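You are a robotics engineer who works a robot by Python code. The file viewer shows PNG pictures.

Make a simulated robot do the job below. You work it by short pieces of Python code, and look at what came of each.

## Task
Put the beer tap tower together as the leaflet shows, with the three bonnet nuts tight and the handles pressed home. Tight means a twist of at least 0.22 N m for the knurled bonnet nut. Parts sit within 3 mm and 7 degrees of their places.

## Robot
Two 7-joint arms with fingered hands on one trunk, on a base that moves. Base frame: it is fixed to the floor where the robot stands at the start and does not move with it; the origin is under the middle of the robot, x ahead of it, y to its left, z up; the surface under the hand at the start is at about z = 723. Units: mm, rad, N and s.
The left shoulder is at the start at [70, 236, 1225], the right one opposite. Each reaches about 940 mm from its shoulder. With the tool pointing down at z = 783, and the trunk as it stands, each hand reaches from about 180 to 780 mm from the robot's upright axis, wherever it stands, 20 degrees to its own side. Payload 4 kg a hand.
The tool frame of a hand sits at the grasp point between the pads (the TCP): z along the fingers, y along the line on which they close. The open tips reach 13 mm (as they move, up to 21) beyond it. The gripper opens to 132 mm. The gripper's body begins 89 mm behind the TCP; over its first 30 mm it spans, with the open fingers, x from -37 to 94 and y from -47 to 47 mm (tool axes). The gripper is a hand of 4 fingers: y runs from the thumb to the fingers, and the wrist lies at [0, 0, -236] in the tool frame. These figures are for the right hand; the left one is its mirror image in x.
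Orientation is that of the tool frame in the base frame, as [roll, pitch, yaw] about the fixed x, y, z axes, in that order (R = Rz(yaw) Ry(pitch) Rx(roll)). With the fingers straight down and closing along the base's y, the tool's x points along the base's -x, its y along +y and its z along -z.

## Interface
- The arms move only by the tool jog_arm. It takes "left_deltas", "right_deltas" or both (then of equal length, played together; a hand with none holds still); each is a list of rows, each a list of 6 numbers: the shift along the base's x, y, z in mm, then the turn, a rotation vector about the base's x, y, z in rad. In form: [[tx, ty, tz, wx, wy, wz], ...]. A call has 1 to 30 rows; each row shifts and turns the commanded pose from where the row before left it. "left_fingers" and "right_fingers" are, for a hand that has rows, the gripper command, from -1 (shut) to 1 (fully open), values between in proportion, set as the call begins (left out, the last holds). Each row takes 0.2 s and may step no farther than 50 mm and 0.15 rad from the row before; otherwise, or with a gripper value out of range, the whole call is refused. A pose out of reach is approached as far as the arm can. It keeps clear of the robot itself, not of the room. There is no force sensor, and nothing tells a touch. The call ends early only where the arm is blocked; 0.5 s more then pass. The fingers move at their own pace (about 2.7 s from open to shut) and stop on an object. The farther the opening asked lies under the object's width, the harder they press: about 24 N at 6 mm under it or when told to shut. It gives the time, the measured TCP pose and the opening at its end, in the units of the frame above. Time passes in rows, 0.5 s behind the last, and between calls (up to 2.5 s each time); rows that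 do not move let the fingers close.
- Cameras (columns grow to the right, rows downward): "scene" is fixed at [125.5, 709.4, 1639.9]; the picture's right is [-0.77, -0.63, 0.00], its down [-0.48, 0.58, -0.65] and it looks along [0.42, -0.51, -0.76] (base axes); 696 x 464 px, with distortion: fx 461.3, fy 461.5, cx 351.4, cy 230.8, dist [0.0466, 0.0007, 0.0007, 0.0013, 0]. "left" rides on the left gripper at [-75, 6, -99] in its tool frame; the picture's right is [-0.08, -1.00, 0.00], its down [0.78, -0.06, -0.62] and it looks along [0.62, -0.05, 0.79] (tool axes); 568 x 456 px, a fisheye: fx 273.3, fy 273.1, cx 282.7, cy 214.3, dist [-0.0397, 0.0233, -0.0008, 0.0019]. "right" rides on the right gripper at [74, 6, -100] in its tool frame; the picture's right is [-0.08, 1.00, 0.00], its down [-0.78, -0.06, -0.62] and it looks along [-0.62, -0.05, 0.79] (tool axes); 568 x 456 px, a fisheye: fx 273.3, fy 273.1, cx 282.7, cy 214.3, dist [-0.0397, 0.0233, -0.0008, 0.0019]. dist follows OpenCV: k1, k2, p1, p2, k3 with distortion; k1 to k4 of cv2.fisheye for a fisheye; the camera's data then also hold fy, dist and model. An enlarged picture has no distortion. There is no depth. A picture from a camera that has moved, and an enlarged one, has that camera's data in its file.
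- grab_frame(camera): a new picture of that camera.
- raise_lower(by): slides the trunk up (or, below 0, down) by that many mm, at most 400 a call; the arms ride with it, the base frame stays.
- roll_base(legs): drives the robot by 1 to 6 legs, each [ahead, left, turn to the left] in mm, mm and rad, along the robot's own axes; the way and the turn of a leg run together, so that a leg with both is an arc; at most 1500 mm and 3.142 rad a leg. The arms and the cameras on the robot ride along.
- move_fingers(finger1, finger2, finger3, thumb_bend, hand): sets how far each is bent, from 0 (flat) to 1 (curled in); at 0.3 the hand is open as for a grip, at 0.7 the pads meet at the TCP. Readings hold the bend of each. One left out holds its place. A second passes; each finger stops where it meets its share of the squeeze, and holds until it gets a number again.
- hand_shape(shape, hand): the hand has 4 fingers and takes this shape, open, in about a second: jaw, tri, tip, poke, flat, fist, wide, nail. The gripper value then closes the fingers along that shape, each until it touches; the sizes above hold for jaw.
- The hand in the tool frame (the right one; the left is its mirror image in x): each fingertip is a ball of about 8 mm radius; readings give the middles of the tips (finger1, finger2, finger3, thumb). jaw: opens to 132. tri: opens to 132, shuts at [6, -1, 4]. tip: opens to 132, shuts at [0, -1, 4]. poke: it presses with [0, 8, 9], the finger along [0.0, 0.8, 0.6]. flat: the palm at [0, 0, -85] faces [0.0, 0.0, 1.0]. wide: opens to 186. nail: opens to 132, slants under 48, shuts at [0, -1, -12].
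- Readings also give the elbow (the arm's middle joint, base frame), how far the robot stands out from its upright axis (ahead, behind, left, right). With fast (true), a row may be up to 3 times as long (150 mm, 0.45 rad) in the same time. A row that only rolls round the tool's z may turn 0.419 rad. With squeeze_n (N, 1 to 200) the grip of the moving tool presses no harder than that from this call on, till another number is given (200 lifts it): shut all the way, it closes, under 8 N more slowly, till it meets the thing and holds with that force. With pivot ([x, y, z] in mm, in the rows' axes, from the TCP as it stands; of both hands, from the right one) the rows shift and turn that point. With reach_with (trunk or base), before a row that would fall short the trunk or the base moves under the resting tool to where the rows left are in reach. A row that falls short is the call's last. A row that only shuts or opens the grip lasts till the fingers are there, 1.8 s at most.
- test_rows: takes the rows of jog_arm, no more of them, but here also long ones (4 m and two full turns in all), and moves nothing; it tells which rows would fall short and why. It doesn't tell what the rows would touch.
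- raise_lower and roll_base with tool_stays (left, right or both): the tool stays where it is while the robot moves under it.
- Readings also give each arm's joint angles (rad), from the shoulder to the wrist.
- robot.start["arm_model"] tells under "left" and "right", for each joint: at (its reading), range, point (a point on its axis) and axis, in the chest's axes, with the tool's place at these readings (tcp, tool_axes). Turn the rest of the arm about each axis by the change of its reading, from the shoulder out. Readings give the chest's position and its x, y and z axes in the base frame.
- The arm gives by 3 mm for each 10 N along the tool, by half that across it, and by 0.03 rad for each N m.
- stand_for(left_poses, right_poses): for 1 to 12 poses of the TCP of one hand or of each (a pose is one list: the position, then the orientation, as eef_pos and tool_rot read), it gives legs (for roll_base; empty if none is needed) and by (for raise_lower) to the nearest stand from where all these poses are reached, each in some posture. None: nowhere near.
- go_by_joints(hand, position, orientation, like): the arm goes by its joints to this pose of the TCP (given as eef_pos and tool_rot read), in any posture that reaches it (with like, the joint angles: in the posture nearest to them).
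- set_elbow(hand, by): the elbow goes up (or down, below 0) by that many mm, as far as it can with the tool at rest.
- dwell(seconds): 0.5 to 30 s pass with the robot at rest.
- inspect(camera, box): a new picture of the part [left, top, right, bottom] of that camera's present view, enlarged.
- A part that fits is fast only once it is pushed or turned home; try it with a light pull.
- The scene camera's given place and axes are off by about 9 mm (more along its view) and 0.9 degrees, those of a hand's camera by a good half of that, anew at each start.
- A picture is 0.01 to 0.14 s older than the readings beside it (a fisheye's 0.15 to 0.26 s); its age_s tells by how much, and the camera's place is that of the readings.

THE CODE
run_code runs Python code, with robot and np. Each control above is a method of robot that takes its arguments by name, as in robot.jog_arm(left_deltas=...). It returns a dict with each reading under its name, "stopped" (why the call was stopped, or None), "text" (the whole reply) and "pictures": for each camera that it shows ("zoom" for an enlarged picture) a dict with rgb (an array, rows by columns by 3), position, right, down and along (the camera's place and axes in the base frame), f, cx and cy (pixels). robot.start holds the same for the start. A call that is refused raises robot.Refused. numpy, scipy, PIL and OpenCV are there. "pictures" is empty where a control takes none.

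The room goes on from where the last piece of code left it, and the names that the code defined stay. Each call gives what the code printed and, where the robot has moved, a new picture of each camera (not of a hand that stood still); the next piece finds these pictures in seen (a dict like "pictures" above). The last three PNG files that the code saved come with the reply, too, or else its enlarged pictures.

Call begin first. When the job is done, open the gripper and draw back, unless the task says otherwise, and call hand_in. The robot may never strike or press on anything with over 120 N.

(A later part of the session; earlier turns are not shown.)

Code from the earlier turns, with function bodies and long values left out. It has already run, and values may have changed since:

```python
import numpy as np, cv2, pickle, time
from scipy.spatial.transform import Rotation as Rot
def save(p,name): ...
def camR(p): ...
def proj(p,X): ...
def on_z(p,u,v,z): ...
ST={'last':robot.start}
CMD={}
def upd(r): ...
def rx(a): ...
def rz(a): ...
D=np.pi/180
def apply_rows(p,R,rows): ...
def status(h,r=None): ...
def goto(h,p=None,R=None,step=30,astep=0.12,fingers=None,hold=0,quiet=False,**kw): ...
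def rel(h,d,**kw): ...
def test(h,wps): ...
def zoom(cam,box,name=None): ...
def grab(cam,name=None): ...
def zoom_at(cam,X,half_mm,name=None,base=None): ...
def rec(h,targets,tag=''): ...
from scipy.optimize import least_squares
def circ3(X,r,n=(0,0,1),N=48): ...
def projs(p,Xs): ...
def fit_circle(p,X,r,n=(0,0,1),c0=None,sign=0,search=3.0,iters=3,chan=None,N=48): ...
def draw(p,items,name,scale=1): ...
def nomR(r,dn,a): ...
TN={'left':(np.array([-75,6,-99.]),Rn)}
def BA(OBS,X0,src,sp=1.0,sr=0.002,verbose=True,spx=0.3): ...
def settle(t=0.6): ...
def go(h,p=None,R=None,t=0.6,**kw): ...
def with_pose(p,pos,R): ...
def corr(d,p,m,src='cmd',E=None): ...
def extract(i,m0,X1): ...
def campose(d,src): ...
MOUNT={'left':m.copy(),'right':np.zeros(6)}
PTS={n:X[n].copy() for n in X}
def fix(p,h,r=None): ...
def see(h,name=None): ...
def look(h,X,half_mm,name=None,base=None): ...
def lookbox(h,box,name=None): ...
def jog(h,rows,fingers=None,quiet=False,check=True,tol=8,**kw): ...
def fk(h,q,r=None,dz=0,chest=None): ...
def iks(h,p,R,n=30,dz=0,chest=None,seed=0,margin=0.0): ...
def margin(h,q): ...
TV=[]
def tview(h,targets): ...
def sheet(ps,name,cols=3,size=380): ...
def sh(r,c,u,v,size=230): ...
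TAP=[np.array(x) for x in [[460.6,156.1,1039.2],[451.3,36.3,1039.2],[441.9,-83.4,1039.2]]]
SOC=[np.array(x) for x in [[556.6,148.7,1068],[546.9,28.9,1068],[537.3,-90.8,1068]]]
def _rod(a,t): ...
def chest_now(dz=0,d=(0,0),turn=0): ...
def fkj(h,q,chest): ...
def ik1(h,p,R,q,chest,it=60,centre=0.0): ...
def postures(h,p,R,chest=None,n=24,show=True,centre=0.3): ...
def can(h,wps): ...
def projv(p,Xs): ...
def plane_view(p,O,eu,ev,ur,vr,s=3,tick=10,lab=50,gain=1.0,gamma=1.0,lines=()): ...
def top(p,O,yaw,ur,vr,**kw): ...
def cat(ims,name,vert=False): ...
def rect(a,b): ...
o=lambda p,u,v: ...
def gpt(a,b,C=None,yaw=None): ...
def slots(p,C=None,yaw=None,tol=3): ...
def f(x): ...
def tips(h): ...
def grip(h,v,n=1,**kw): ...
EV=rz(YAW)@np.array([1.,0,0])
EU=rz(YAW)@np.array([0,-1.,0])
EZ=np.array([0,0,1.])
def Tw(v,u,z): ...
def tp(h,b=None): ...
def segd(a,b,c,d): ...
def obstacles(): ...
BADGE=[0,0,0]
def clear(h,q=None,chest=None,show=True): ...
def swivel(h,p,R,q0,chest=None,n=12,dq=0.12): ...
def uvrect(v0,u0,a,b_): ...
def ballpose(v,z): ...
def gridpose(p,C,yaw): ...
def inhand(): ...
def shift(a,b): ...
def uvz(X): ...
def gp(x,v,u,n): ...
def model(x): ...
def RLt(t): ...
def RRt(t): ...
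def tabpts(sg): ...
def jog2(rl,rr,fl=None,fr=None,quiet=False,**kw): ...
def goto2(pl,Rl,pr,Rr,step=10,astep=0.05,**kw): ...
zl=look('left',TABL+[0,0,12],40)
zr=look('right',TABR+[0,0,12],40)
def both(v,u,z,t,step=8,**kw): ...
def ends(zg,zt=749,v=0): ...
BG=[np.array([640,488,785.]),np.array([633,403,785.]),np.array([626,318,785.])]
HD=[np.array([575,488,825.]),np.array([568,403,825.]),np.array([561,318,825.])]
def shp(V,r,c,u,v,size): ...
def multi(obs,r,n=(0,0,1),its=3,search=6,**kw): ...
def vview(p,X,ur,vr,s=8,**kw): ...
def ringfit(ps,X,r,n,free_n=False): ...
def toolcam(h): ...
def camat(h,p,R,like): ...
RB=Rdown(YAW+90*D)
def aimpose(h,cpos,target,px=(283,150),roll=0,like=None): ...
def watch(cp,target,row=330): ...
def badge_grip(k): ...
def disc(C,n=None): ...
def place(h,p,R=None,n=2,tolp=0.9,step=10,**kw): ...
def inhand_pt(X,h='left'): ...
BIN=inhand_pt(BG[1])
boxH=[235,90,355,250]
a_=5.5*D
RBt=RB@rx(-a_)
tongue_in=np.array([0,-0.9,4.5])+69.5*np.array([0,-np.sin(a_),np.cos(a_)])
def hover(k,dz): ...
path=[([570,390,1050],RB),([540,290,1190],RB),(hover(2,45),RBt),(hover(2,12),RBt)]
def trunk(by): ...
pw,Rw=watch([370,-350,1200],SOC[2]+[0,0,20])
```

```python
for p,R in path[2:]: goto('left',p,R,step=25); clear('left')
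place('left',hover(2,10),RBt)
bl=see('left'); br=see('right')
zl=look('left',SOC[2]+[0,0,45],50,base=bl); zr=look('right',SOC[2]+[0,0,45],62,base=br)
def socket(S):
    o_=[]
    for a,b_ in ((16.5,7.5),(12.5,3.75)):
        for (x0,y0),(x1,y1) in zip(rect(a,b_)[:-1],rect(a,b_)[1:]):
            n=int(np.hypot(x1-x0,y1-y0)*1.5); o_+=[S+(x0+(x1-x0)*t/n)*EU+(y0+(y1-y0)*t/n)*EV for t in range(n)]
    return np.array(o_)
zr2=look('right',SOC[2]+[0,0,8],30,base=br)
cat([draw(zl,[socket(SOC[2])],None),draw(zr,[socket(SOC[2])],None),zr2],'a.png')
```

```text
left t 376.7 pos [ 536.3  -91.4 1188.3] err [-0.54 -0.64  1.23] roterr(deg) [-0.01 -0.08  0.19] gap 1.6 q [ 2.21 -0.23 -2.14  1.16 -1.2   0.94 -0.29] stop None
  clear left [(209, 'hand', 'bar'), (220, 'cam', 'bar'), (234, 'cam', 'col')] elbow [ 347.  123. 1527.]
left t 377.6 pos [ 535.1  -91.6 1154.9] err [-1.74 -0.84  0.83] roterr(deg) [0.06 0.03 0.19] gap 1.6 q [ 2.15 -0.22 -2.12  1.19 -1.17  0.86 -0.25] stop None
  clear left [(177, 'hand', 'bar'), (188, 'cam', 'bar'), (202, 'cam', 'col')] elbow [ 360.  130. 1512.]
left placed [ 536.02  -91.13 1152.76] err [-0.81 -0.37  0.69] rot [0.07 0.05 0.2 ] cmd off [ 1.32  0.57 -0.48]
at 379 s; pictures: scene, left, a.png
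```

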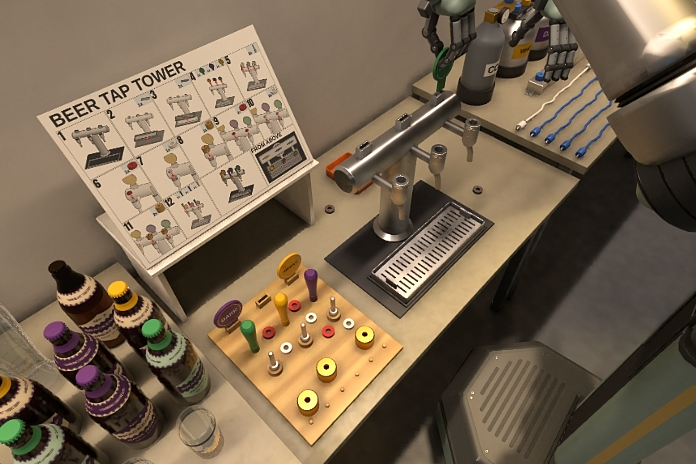

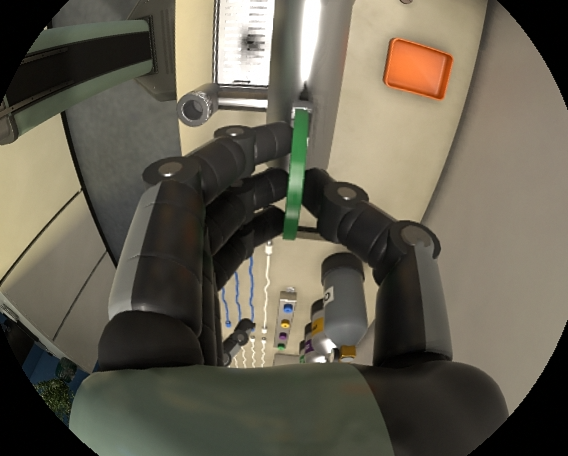

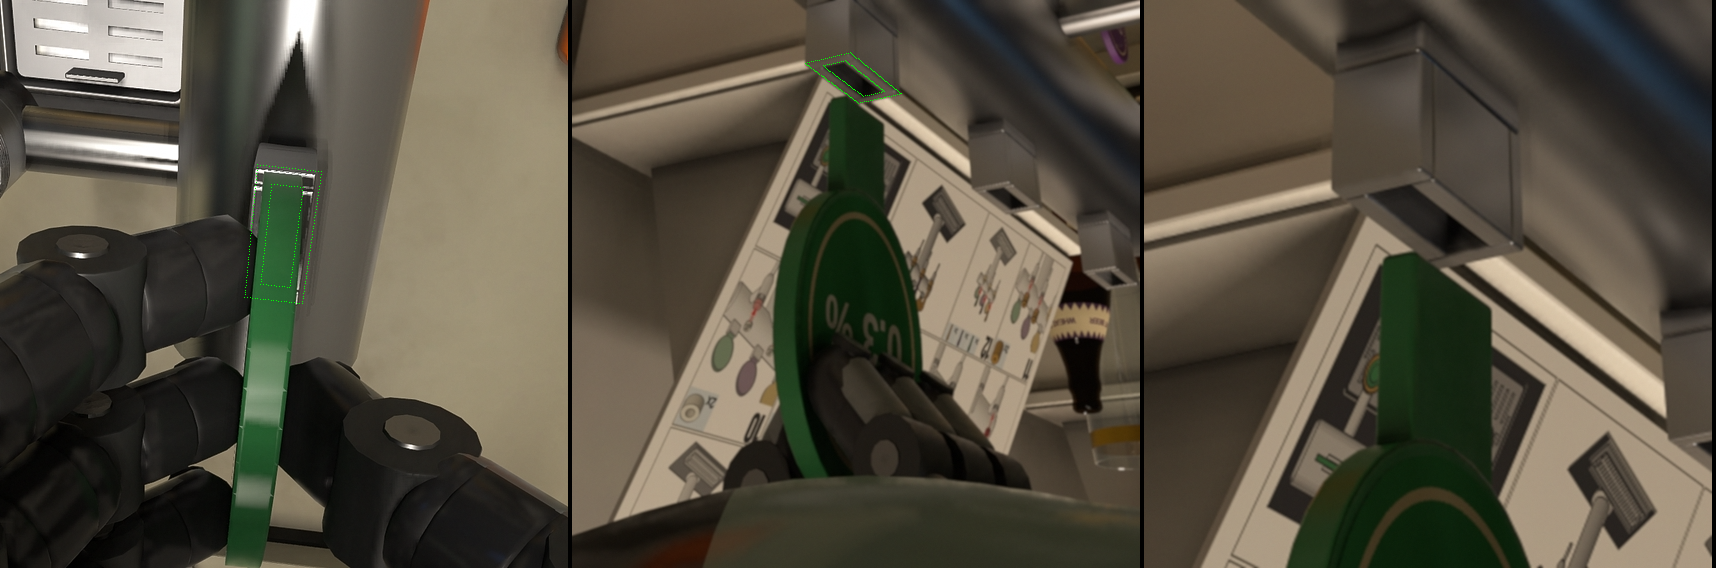

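```python
TN.pop('scene',None); MOUNT['scene']=np.zeros(6)
sb=grab('scene')
pts=[(TAP[0],(400,181)),(TAP[1],(439,151)),(TAP[2],(473,122)),(PTS['N1'],(307,399)),(PTS['N2'],(326,366)),(PTS['N3'],(365,334)),(PTS['W1'],(286,347)),(PTS['W2'],(311,317)),(PTS['W3'],(348,324)),(HD[0],(246.5,324)),(HD[2],(311,272))]
def fixm(p,m): R=camR(p); return with_pose(p,p['position']+R@m[:3],R@Rot.from_rotvec(m[3:]).as_matrix())
s=least_squares(lambda m:np.r_[np.concatenate([proj(fixm(sb,m),X)-uv for X,uv in pts]),m[:3]/15],np.zeros(6)); MOUNT['scene']=s.x; print(s.x[:3],s.x[3:]/D,np.std(s.fun))
ob=[]
for X,r_,sg in [(TAP[0],10,0),(TAP[1],10,0),(TAP[2],10,0),(PTS['N1'],5.95,-1),(PTS['N2'],5.95,-1),(PTS['N3'],5.95,-1),(PTS['W1'],11.95,1),(PTS['W2'],11.95,1),(PTS['W3'],11.95,1),(PTS['T1'],3.2,1),(PTS['T3'],3.2,1)]:
    zz=zoom_at('scene',X,60,base=fixm(sb,s.x)); c,s_,rms=fit_circle(fixm(zz,s.x),X,r_,sign=sg,search=7,iters=5); ob.append((zz,X,c)); print(round(s_,2),round(rms,2),c-proj(fixm(zz,s.x),X),end=' | ')
s=least_squares(lambda m:np.r_[np.concatenate([proj(fixm(z_,m),X)-uv for z_,X,uv in ob]),m[:3]/15],s.x,loss='soft_l1'); MOUNT['scene']=s.x; print('\n',s.x[:3],s.x[3:]/D,s.fun)
def views3(X,half=30,zr=(-22,40),cams=('right','scene'),s=8,name='a.png',extra=()):
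    ims=[]; out={}
    for c in cams:
        p=look(c,np.array(X)+[0,0,(zr[0]+zr[1])/2],max(half,(zr[1]-zr[0])/2)*1.1); out[c]=p
        d=np.array(X)-p['position']; el=np.arctan2(-d[2],np.hypot(*d[:2])); d[2]=0; d/=np.linalg.norm(d); lat=np.cross(d,EZ)
        print(c,'right = v %.2f u %.2f'%(lat@EV,lat@EU),'elev %.0f'%(el/D))
        ims.append(plane_view(p,X,lat,EZ,(-half,half),zr,s=s,tick=1,lab=10,gamma=.7,lines=[[(0,zr[0]),(0,zr[1])]]))
    cat(ims+list(extra),name); return out
o3=views3(SOC[2],zr=(-30,45))
```

```text
[ 4.76 -5.28 -2.65] [-0.49 -0.39  0.67] 0.4232571413930896
1.27 0.75 [-1.58 -1.1 ] | 1.27 0.66 [ 1.06 -1.66] | 0.95 0.21 [ 0.32 -7.03] | 1.01 0.08 [4.13 3.88] | 1.01 0.07 [3.   2.44] | 1.0 0.07 [2.02 0.73] | 1.01 0.1 [-1.06  3.35] | 1.01 0.12 [-1.58  1.75] | 1.0 0.1 [0.08 1.32] | 1.02 0.2 [1.34 2.88] | 1.03 0.19 [0.51 0.23] | 
 [ 0.72 -8.42  0.09] [-0.69 -0.15  0.8 ] [ 3.04 -0.25 -0.34 -1.8  -0.53  1.54 -0.84  0.38 -0.68  0.25 -0.37 -0.11  1.27 -0.47  1.06 -0.61  0.47 -0.98 -0.25  1.55 -0.24  0.62  0.05 -0.56  0.01]
right right = v 0.88 u 0.48 elev 23
scene right = v -0.85 u 0.53 elev 33
at 379 s; pictures: a.png
```

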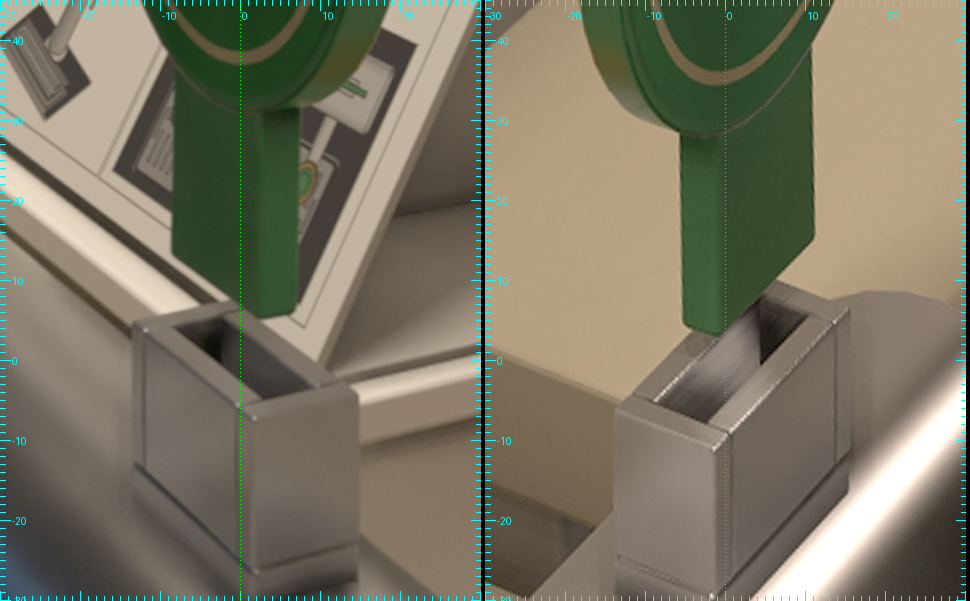

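```python
def nudge(dv=0,du=0,dz=0,rot=None,about=None,h='left',step=3,t=0.6):
    p,R=CMD[h]; p=p+dv*EV+du*EU+dz*EZ
    if rot is not None:
        Q=Rot.from_rotvec(np.array(rot)*D).as_matrix(); c=p+R@about; p=c+Q@(p-c); R=Q@R
    goto(h,p,R,step=step,astep=0.03,quiet=True); settle(t); status(h)
# lean the top toward -v by 1 degree: rotation about EU by +1
print(Rot.from_rotvec(EU*D).as_matrix()@EZ@EV)
nudge(1.8,-0.9,-7,rot=EU*1.0,about=tongue_in)
o3=views3(SOC[2],half=22,zr=(-20,30),s=11)
```

```text
-0.017452406437283515
left t 380.1 pos [ 537.5  -89.3 1146.6] err [-1.23  0.03  2.04] roterr(deg) [0.15 0.39 0.08] gap 1.8 q [ 2.13 -0.21 -2.12  1.2  -1.16  0.83 -0.24] stop None
right right = v 0.88 u 0.48 elev 23
scene right = v -0.85 u 0.53 elev 33
at 380 s; pictures: scene, left, a.png
```

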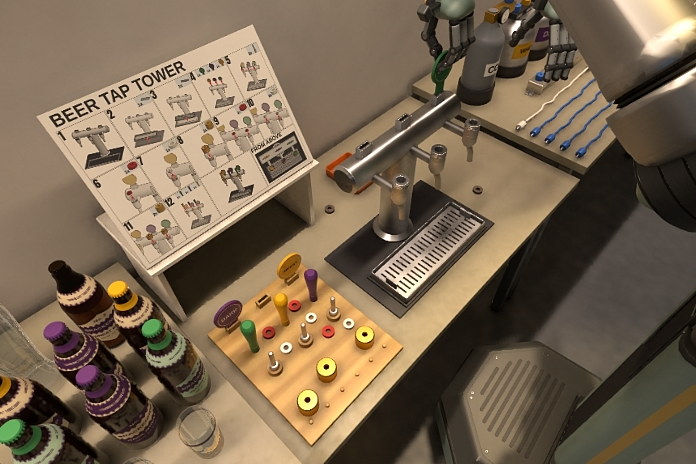

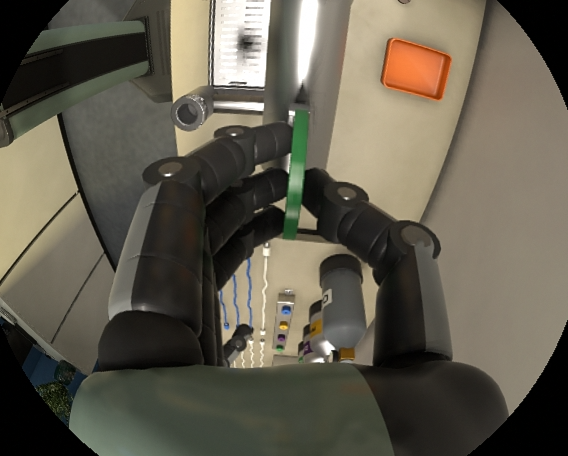

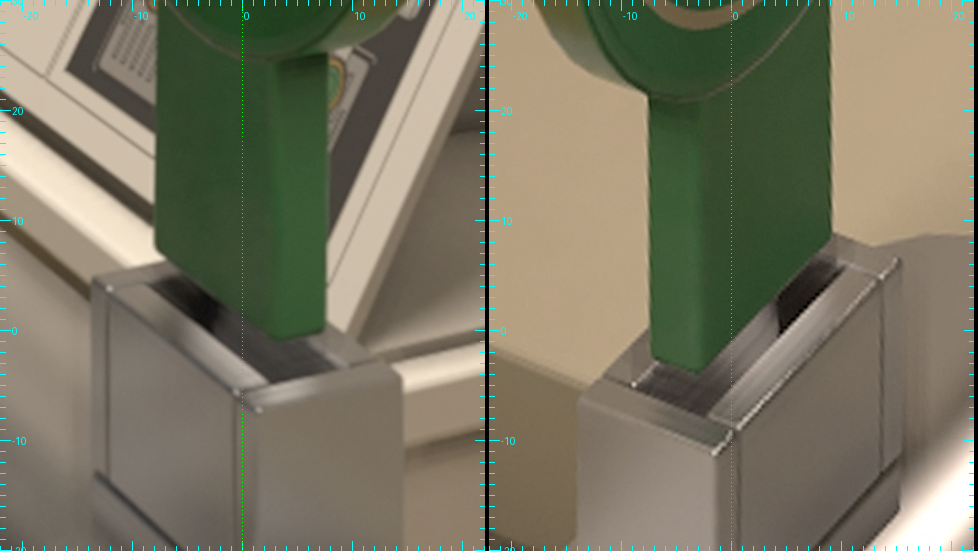

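```python
nudge(0.3,0.2,-7,step=1.5)
o3=views3(SOC[2],half=22,zr=(-20,30),s=11)
```

```text
left t 381.9 pos [ 537.   -90.7 1139.5] err [-2.02 -1.14  1.94] roterr(deg) [0.15 0.39 0.08] gap 1.8 q [ 2.12 -0.21 -2.12  1.21 -1.15  0.81 -0.23] stop None
right right = v 0.88 u 0.48 elev 23
scene right = v -0.85 u 0.53 elev 33
at 382 s; pictures: scene, left, a.png
```

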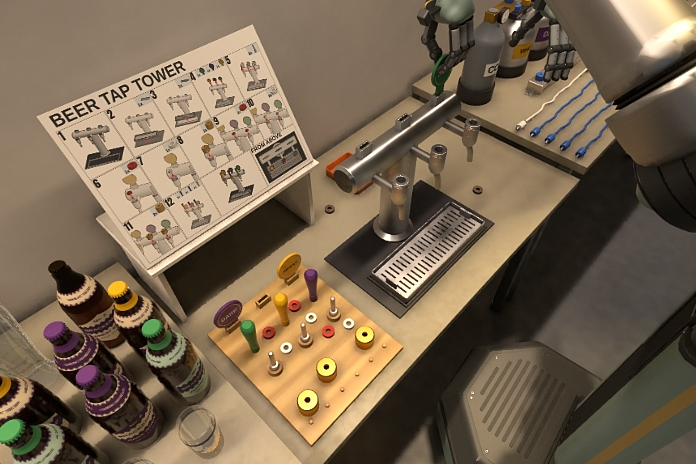

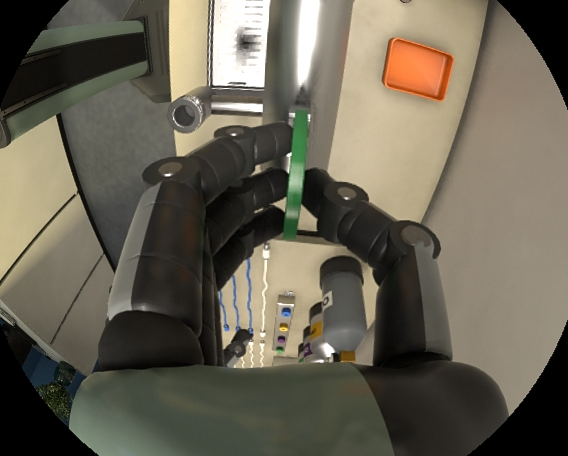

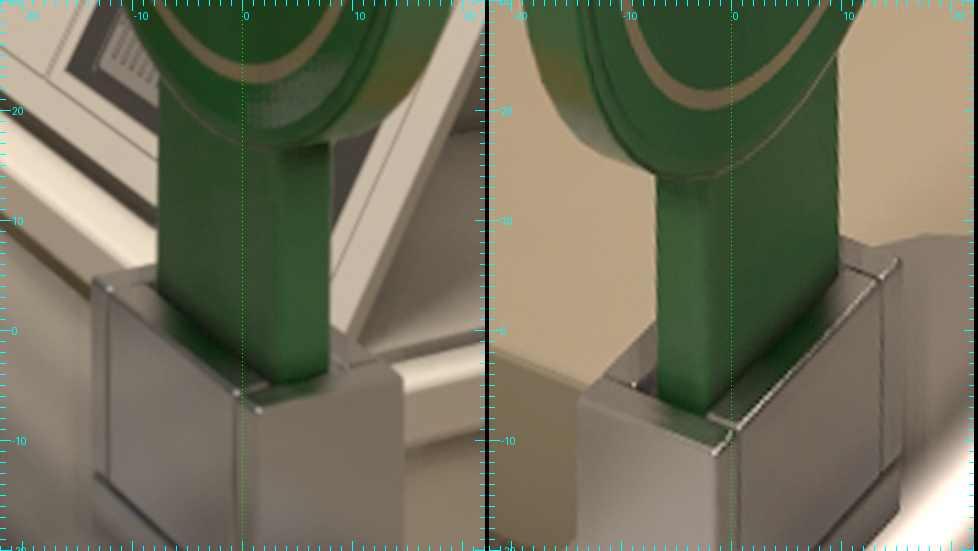

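```python
def descend(steps,h='left',stop=2.5,e0=None):
    if e0 is None: e0=(tp(h)[0]-CMD[h][0])[2]
    for s_ in steps:
        rel(h,[0,0,-s_],step=2.5,quiet=True); settle(0.5); a=tp(h)[0]; e=(a-CMD[h][0])[2]-e0
        print('  z %.1f lag %.1f xy err'%(a[2],e),(a-CMD[h][0])[:2],'gap',ST['last'][h+'_finger_gap'])
        if e>stop: return True
    return False
descend([9,3,2,2,2,2])
o3=views3(SOC[2],half=22,zr=(-20,30),s=11)
```

```text
z 1129.3 lag -0.7 xy err [-0.6  -0.35] gap 1.8
  z 1126.1 lag -0.9 xy err [-0.44 -1.69] gap 1.8
  z 1125.7 lag 0.7 xy err [-0.6  -0.63] gap 2.0
  z 1125.4 lag 2.4 xy err [-0.43 -0.61] gap 2.2
  z 1124.2 lag 3.2 xy err [-0.32 -0.92] gap 1.9
right right = v 0.88 u 0.48 elev 23
scene right = v -0.85 u 0.53 elev 33
at 388 s; pictures: scene, left, a.png
```

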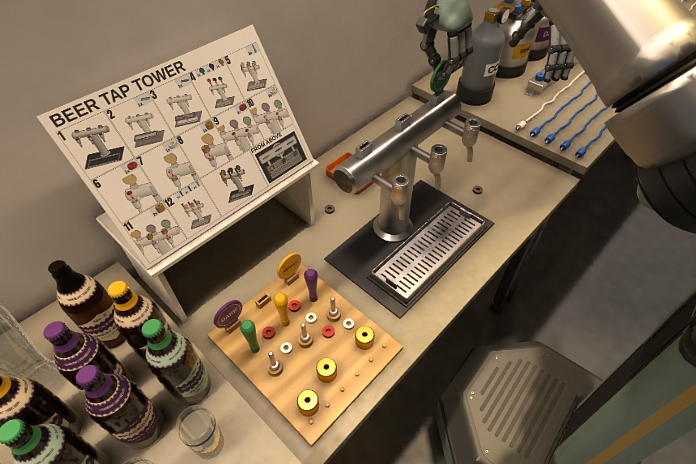

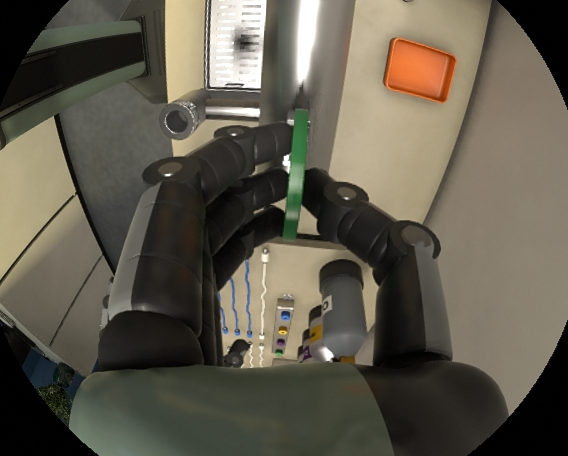

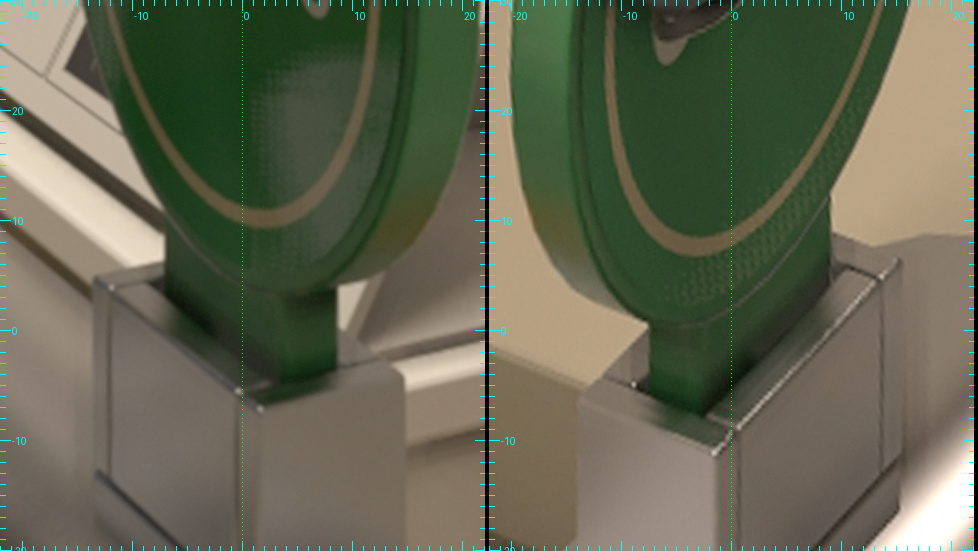

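```python
rel('left',[0,0,2.5],quiet=True); grip('left',-0.6,2); settle(0.5)
rel('left',[0,0,50],step=12,quiet=True); settle(); BADGE[2]=1
zr=look('right',SOC[2]+[0,0,35],55)
x,fv=ringfit([zr,look('scene',SOC[2]+[0,0,35],55)],SOC[2]-3*EV+[0,0,38],27.4,-EV); print('green centre rel socket',uvz(x[:3])-uvz(SOC[2]),x[3],fv)
save(zr,'a.png')
def to_board(dz=-117):
    goto('left',[540,290,1195],RB,step=35); goto('left',[540,400,1080],RB,step=35)
    trunk(dz)
print(can('left',[([540,290,1195],RB),([540,400,1080],RB),(badge_grip(0)+[0,0,60],RB),(badge_grip(0),RB)]))
```

```text
green centre rel socket [-3.92  1.27 39.71] 27.319400456223875 -14.832925528029694
left hand would fall short: row 4 (row 4: joint 3 at its end (1 is at the shoulder); short by 7.0 mm and 0.0 rad; another posture of the arm reaches the last pose; with reach_with the robot looks for a place from which the rows are in reach)
at 392 s; pictures: scene, left, a.png
```

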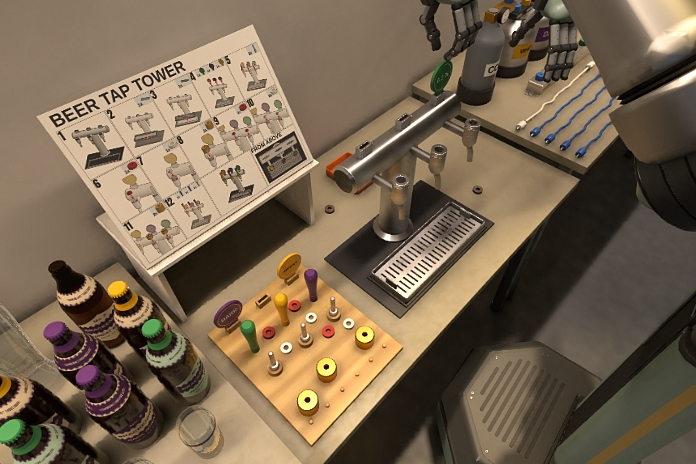

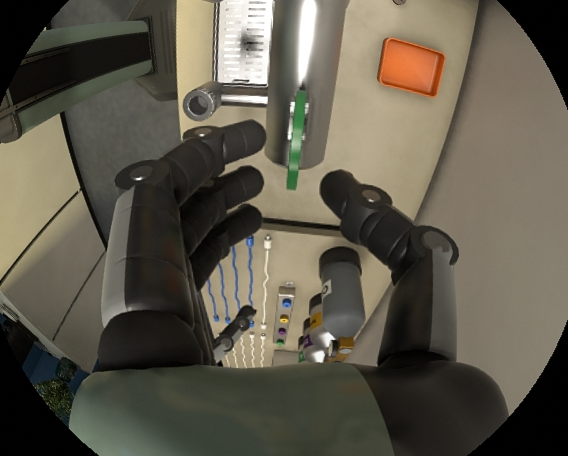

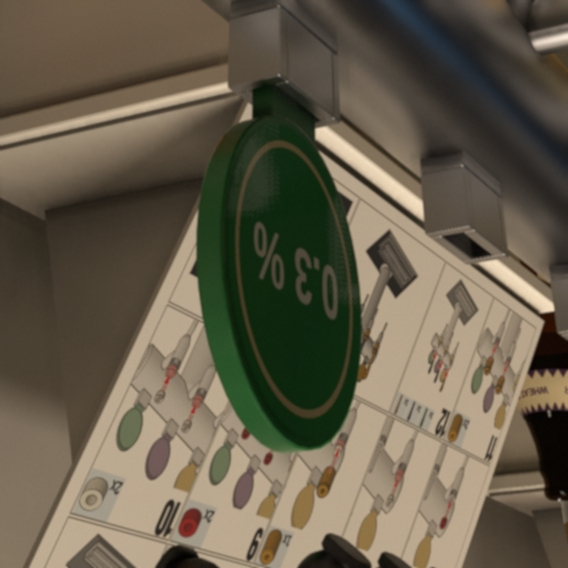

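```python
p=TV[0]['zs'][3]; c=on_z(p,301,286,1068)
for uv in [(256,305),(264,306),(128,288)]:
    cc=c if uv[0]>200 else on_z(p,135,262,1068)
    zs=np.arange(1030,1068,.1); e=[np.linalg.norm(proj(p,[cc[0],cc[1],z])-uv) for z in zs]; print(1068-zs[np.argmin(e)],min(e))
to_board()
def pick_badge(k):
    global BIN
    g=badge_grip(k)
    goto('left',g+[-15,0,110],RB,fingers=-0.65); goto('left',g+[0,0,50],RB); settle(0.5)
    place('left',g+[0,0,22],RB); place('left',g,RB,step=6)
    z0=look('left',BG[k]-[0,0,10],45)
    grip('left',-1,3,squeeze_n=15); settle(); tips('left')
    BIN=inhand_pt(BG[k]); print(BIN)
    rel('left',[0,0,26],step=4,quiet=True); rel('left',[-5,0,100],step=15); settle(); h2=lookbox('left',boxH)
    cat([draw(z0,disc(BG[k]),None),h2],'a.png')
pick_badge(0)
```

```text
20.600000000015825 2.71776363076031
17.500000000018645 1.6988927332285753
11.100000000024465 16.208245787045318
left t 395.1 pos [ 538.9  290.  1196.9] err [-1.1  0.   1.9] roterr(deg) [-0.03  0.38 -0.1 ] gap 25.9 q [ 2.46  0.63 -2.41  1.74 -1.23  0.63 -0.73] stop None
left t 397.2 pos [ 537.2  400.2 1083.4] err [-2.8  0.2  3.4] roterr(deg) [0.18 0.13 0.08] gap 25.9 q [ 2.24  0.89 -2.42  1.67 -1.23  0.37 -0.98] stop None
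trunk [2.9, 0.1, 1225.0] None []
left t 400.1 pos [ 537.1  399.3 1082.6] err [-2.9 -0.7  2.6] roterr(deg) [0.18 0.13 0.08] gap 25.9 q [ 2.43  0.82 -2.39  1.58 -1.45  0.54 -1.09] stop None
right t 400.1 pos [ 417.3 -275.  1110.7] err [-0.87 -0.13  0.45] roterr(deg) [-0.03 -0.03 -0.41] gap 132.1 q [ 2.6   1.03 -2.14  2.22 -1.42  0.58  0.06] stop None
left t 402.1 pos [631.4 487.3 918.6] err [-1.22  0.04  2.21] roterr(deg) [0.07 0.14 0.08] gap 23.3 q [ 1.9   0.69 -2.39  0.96 -1.2   0.55 -1.38] stop None
left t 403.3 pos [644.7 488.7 858. ] err [-2.92  1.44  1.61] roterr(deg) [0.07 0.14 0.02] gap 23.3 q [ 1.7   0.63 -2.28  0.76 -1.18  0.52 -1.45] stop None
left placed [648.02 486.4  829.05] err [ 0.4  -0.86  0.65] rot [0.18 0.17 0.07] cmd off [ 2.16 -1.49 -1.35]
left placed [646.35 486.78 805.87] err [-1.27 -0.47 -0.52] rot [0.22 0.18 0.06] cmd off [ 2.66  0.05 -3.72]
jaw gap 2.0 bend [0.7, 0.7, 0.7, 0.69] [[-23.5, 8.0, 5.0], [0.4, 7.8, 4.7], [22.7, 7.7, 5.2], [-0.2, -10.2, 2.5]]
[-0.47  0.55 16.63]
left t 415.6 pos [640.5 487.4 931. ] err [-4.78  0.09  2.32] roterr(deg) [0.18 0.13 0.08] gap 2.0 q [ 1.85  0.66 -2.28  0.83 -1.31  0.52 -1.49] stop None
at 416 s; pictures: scene, left, a.png
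```

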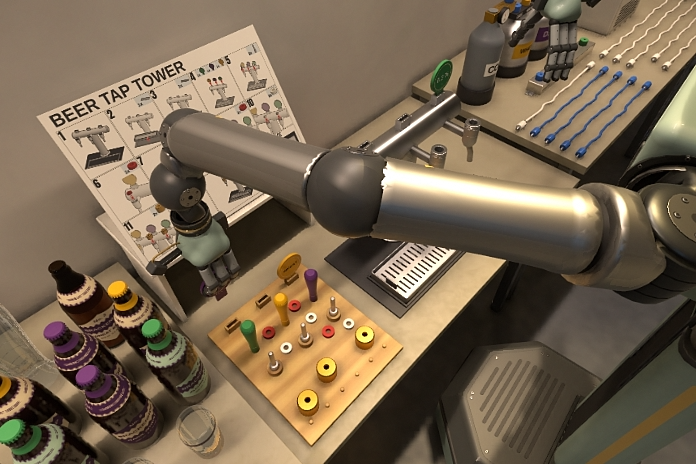

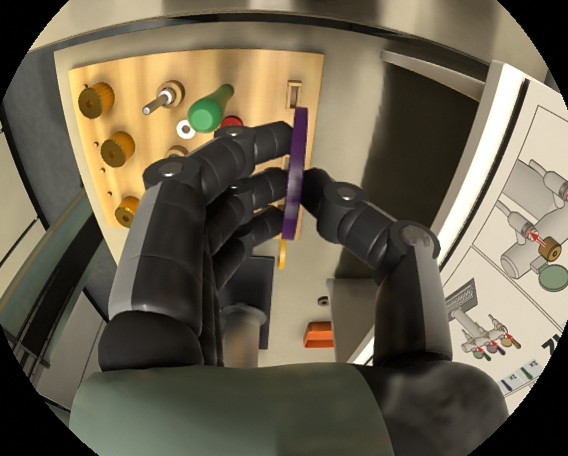

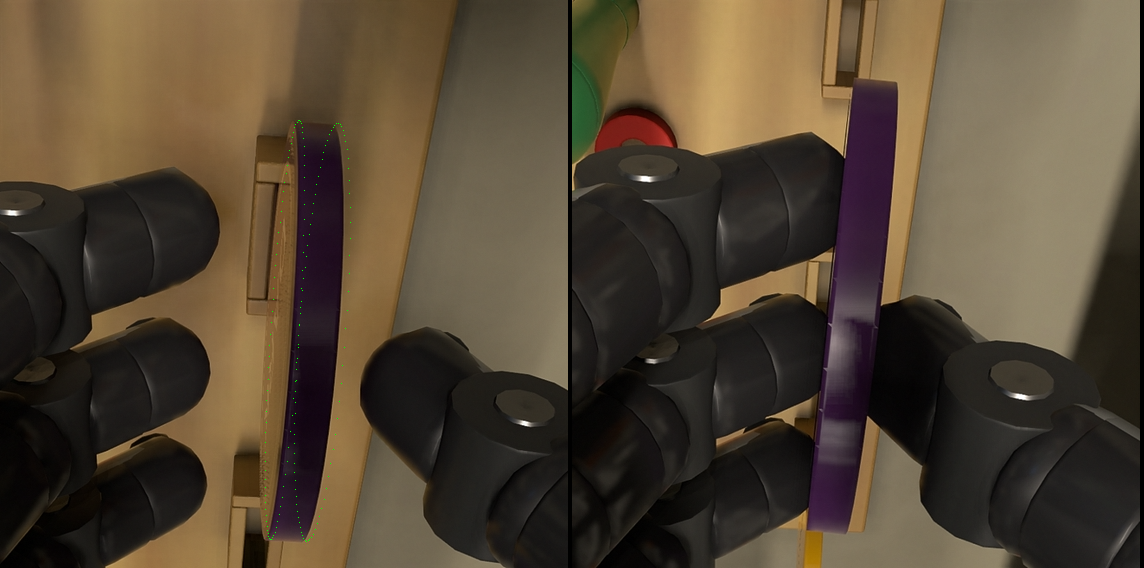

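```python
a_=4.6*D; RBt=RB@rx(-a_)
def carry_badge(k):
    global tongue_in
    tongue_in=np.array([BIN[0],-0.9,4.5])+(BIN[2]-4.5+55.8)*np.array([0,-np.sin(a_),np.cos(a_)])
    goto('left',[570,390,1060],RB,step=25); trunk(117); goto('left',[540,290,1200],RB,step=25)
    goto('left',hover(k,50),RBt,step=25); clear('left'); goto('left',hover(k,14),RBt,step=15); settle(0.5)
    place('left',hover(k,5),RBt,n=1)
    return views3(SOC[k],half=22,zr=(-20,30),s=11)
o3=carry_badge(1)
```

```text
left t 418.4 pos [ 567.2  389.4 1063.2] err [-2.8 -0.6  3.2] roterr(deg) [0.18 0.13 0.08] gap 1.9 q [ 2.31  0.76 -2.34  1.48 -1.42  0.53 -1.1 ] stop None
trunk [4.6, 0.1, 1342.0] None []
left t 421.4 pos [ 566.9  389.4 1063.4] err [-3.1 -0.6  3.4] roterr(deg) [0.18 0.13 0.08] gap 1.9 q [ 2.11  0.82 -2.35  1.55 -1.22  0.37 -1.  ] stop None
right t 421.4 pos [ 417.6 -274.2 1110. ] err [-0.57  0.67 -0.25] roterr(deg) [ 0.    0.15 -0.16] gap 132.1 q [ 2.37  1.08 -2.24  2.31 -1.24  0.27  0.1 ] stop None
left t 423.9 pos [ 536.9  287.5 1204.7] err [-3.1 -2.5  4.7] roterr(deg) [0.18 0.13 0.08] gap 1.9 q [ 2.4   0.67 -2.28  1.72 -1.36  0.58 -0.77] stop None
left t 426.7 pos [ 545.6   28.9 1193.2] err [-0.73  0.43  2.71] roterr(deg) [-0.09  0.37  0.02] gap 1.5 q [ 2.23  0.09 -2.1   1.43 -1.25  0.79 -0.38] stop None
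  clear left [(156, 'hand', 'badge2'), (204, 'cam', 'badge2'), (216, 'hand', 'bar')] elbow [ 356.  236. 1544.]
left t 428.5 pos [ 545.4   27.3 1156.1] err [-0.93 -1.17  1.61] roterr(deg) [-0.1   0.25  0.08] gap 1.5 q [ 2.16  0.11 -2.1   1.46 -1.22  0.71 -0.35] stop None
left placed [ 545.72   26.97 1145.56] err [-0.61 -1.5   0.07] rot [-0.1   0.25  0.1 ] cmd off [ 0.58 -0.32 -2.98]
right right = v 0.94 u 0.35 elev 17
scene right = v -0.81 u 0.59 elev 36
at 431 s; pictures: scene, left, a.png
```

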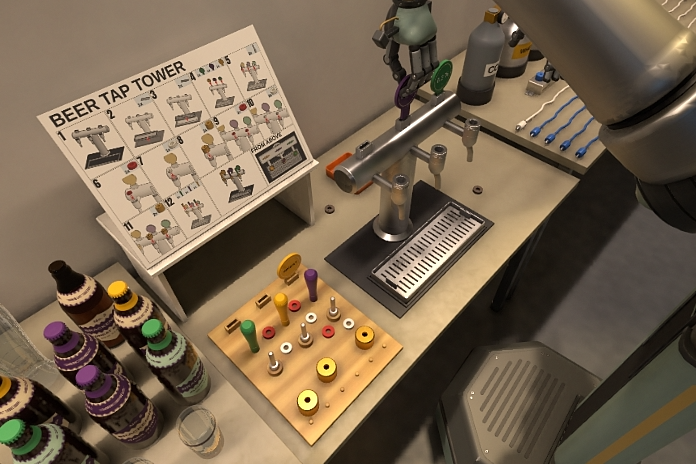

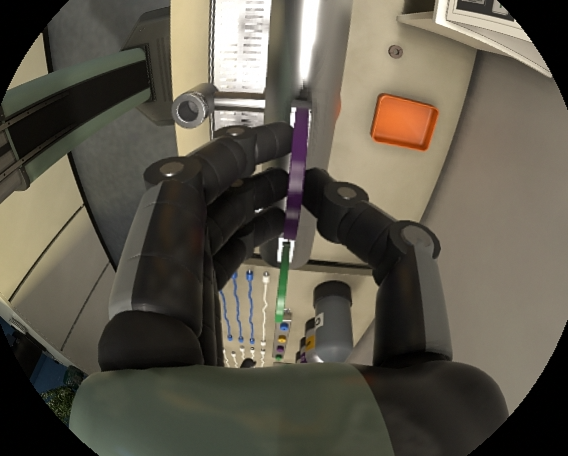

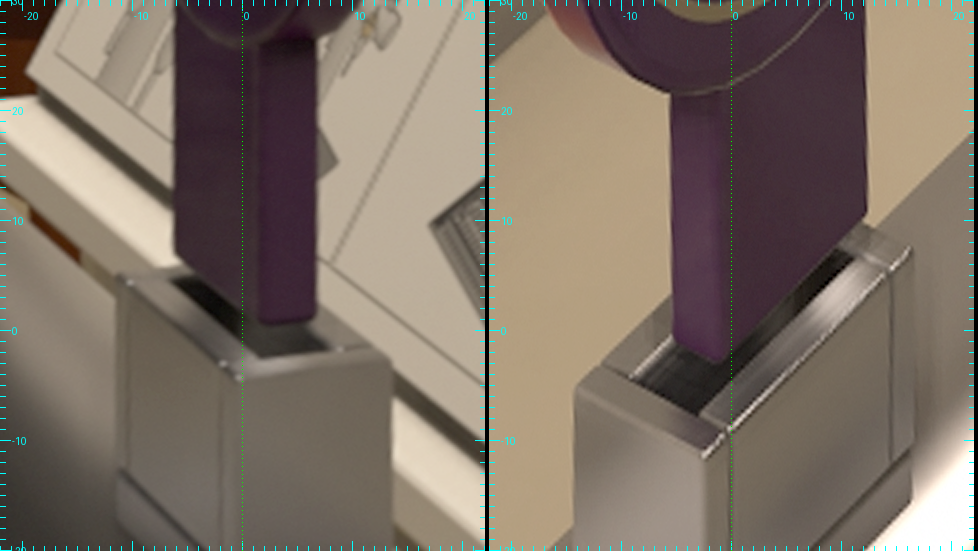

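```python
nudge(1.5,-2.1,-0.8)
o3=views3(SOC[1],half=22,zr=(-20,30),s=11)
```

```text
left t 432.5 pos [ 548.4   30.5 1144.4] err [-0.17  0.38  2.69] roterr(deg) [-0.1   0.25  0.08] gap 1.4 q [ 2.14  0.11 -2.1   1.47 -1.2   0.69 -0.34] stop None
right right = v 0.94 u 0.35 elev 17
scene right = v -0.81 u 0.59 elev 36
at 432 s; pictures: scene, a.png
```

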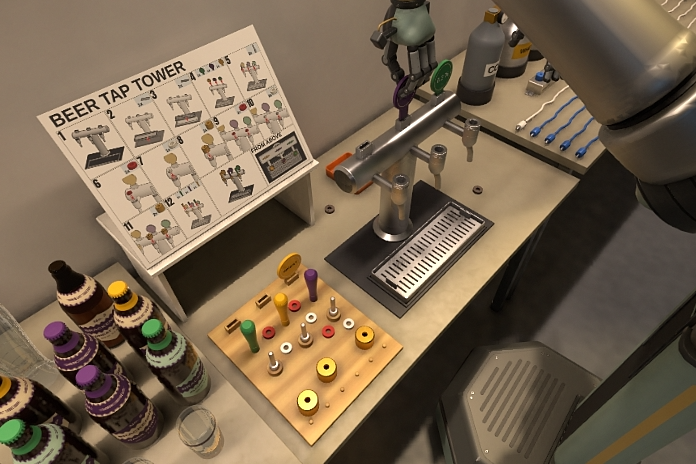

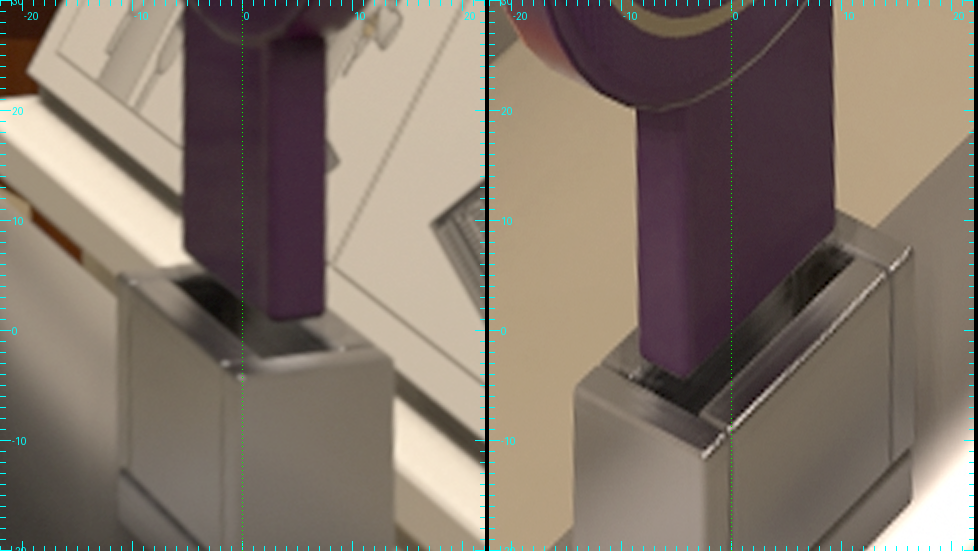

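```python
nudge(-0.25,0.6,-1)
descend([5,10,4,2,2,2],e0=2.5)
o3=views3(SOC[1],half=22,zr=(-20,30),s=11)
```

```text
left t 433.6 pos [ 545.8   29.2 1143.2] err [-2.47 -0.34  2.49] roterr(deg) [-0.1   0.25  0.08] gap 1.4 q [ 2.14  0.11 -2.1   1.47 -1.2   0.68 -0.34] stop None
  z 1139.1 lag 0.8 xy err [-1.79 -1.21] gap 1.4
  z 1129.1 lag 0.9 xy err [-1.01  0.35] gap 0.8
  z 1124.4 lag 0.2 xy err [-1.62 -0.46] gap 0.8
  z 1125.2 lag 3.0 xy err [-0.59 -0.35] gap 1.1
right right = v 0.94 u 0.35 elev 17
scene right = v -0.81 u 0.59 elev 36
at 439 s; pictures: scene, left, a.png
```

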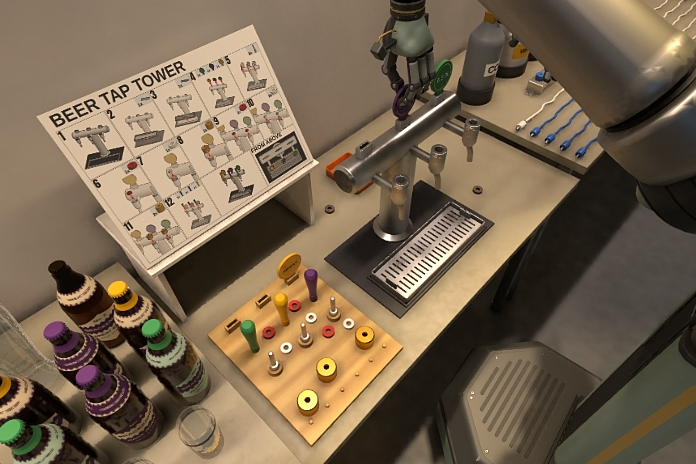

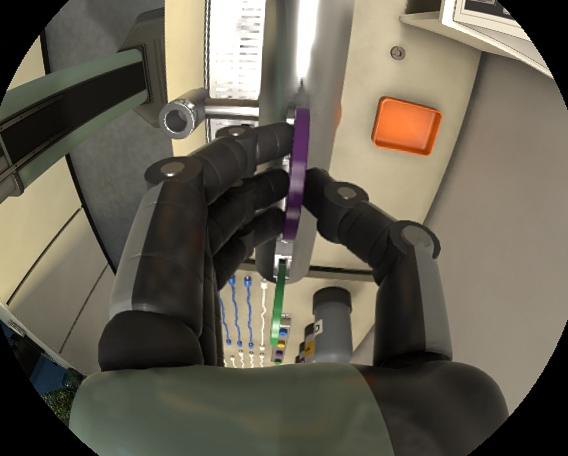

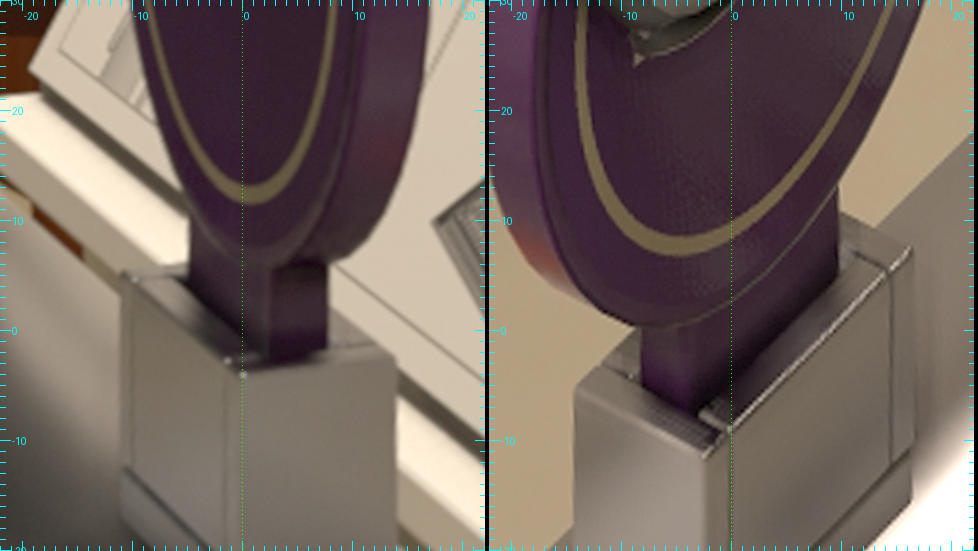

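```python
rel('left',[0,0,2],quiet=True); grip('left',-0.6,2); settle(0.5)
rel('left',[0,0,55],step=12,quiet=True); BADGE[1]=1
to_board()
pick_badge(2)
import shutil; shutil.copy('a.png','b.png')
o3=carry_badge(0)
```

```text
left t 444.6 pos [ 539.7  290.5 1197.4] err [-0.3  0.5  2.4] roterr(deg) [-0.09  0.27 -0.1 ] gap 24.8 q [ 2.42  0.65 -2.35  1.72 -1.28  0.61 -0.75] stop None
left t 446.8 pos [ 540.3  396.9 1082.5] err [ 0.3 -3.1  2.5] roterr(deg) [ 0.18  0.13 -0.15] gap 24.8 q [ 2.22  0.89 -2.4   1.66 -1.24  0.37 -0.98] stop None
trunk [3.5, 0.6, 1225.2] None []
left t 449.5 pos [ 540.4  398.9 1083.1] err [ 0.4 -1.1  3.1] roterr(deg) [ 0.18  0.13 -0.04] gap 24.8 q [ 2.41  0.82 -2.37  1.57 -1.45  0.53 -1.09] stop None
right t 449.5 pos [ 417.1 -274.3 1109.2] err [-1.07  0.57 -1.05] roterr(deg) [-0.18  0.05 -0.18] gap 132.1 q [ 2.59  1.03 -2.13  2.22 -1.42  0.57  0.06] stop None
left t 451.5 pos [619.4 316.2 919.8] err [ 0.34 -2.04  3.15] roterr(deg) [ 0.18  0.13 -0.04] gap 23.3 q [ 1.96  0.6  -2.27  1.36 -1.17  0.4  -0.92] stop None
left t 452.5 pos [632.6 315.9 858.8] err [-1.46 -2.34  2.15] roterr(deg) [ 0.19  0.25 -0.04] gap 23.3 q [ 1.78  0.57 -2.21  1.23 -1.13  0.34 -0.97] stop None
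left placed [633.99 318.11 829.37] err [-0.07 -0.13  0.72] rot [ 0.14  0.15 -0.01] cmd off [ 1.    1.67 -2.62]
left placed [632.53 318.78 807.1 ] err [-1.54  0.54  0.45] rot [ 0.1   0.16 -0.02] cmd off [-0.09  2.36 -2.75]
jaw gap 1.0 bend [0.7, 0.7, 0.7, 0.69] [[-22.8, 7.5, 6.3], [0.4, 6.9, 5.2], [23.5, 8.9, 4.9], [0.4, -11.2, 3.2]]
[ 0.62  0.3  17.43]
left t 466.5 pos [628.7 317.2 933.9] err [-0.27 -3.4   4.  ] roterr(deg) [ 0.18  0.08 -0.15] gap 1.1 q [ 1.89  0.61 -2.12  1.28 -1.3   0.35 -1.01] stop None
left t 468.8 pos [ 570.5  388.  1066.1] err [ 0.5 -2.   6.1] roterr(deg) [ 0.06  0.09 -0.04] gap 1.1 q [ 2.32  0.74 -2.36  1.47 -1.4   0.54 -1.1 ] stop None
trunk [4.4, 0.4, 1341.0] None []
left t 471.8 pos [ 570.3  388.  1063.6] err [ 0.3 -2.   3.6] roterr(deg) [ 0.18  0.13 -0.04] gap 1.2 q [ 2.12  0.8  -2.36  1.54 -1.21  0.38 -1.  ] stop None
right t 471.8 pos [ 418.2 -275.  1109.3] err [ 0.03 -0.13 -0.95] roterr(deg) [ 0.03  0.07 -0.28] gap 132.1 q [ 2.37  1.08 -2.24  2.31 -1.24  0.27  0.1 ] stop None
left t 473.7 pos [ 540.7  287.5 1204.9] err [ 0.7 -2.5  4.9] roterr(deg) [ 0.18  0.13 -0.04] gap 1.2 q [ 2.38  0.67 -2.26  1.7  -1.37  0.58 -0.78] stop None
left t 475.9 pos [ 557.2  145.4 1195.7] err [ 1.09 -3.96  4.41] roterr(deg) [-0.11  0.03  0.02] gap 1.2 q [ 2.27  0.33 -2.2   1.54 -1.28  0.74 -0.56] stop None
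  clear left [(157, 'hand', 'badge1'), (204, 'cam', 'badge1'), (218, 'hand', 'bar')] elbow [ 341.  319. 1548.]
left t 476.9 pos [ 557.5  147.5 1157.9] err [ 1.39 -1.86  2.61] roterr(deg) [-0.11  0.03  0.02] gap 1.2 q [ 2.21  0.35 -2.19  1.57 -1.24  0.66 -0.52] stop None
left placed [ 555.82  149.52 1145.61] err [-0.29  0.16 -0.67] rot [-0.04  0.11 -0.01] cmd off [-0.48  2.23 -3.39]
right right = v 0.96 u 0.28 elev 14
scene right = v -0.74 u 0.67 elev 39
at 480 s; pictures: scene, left, b.png, a.png
```

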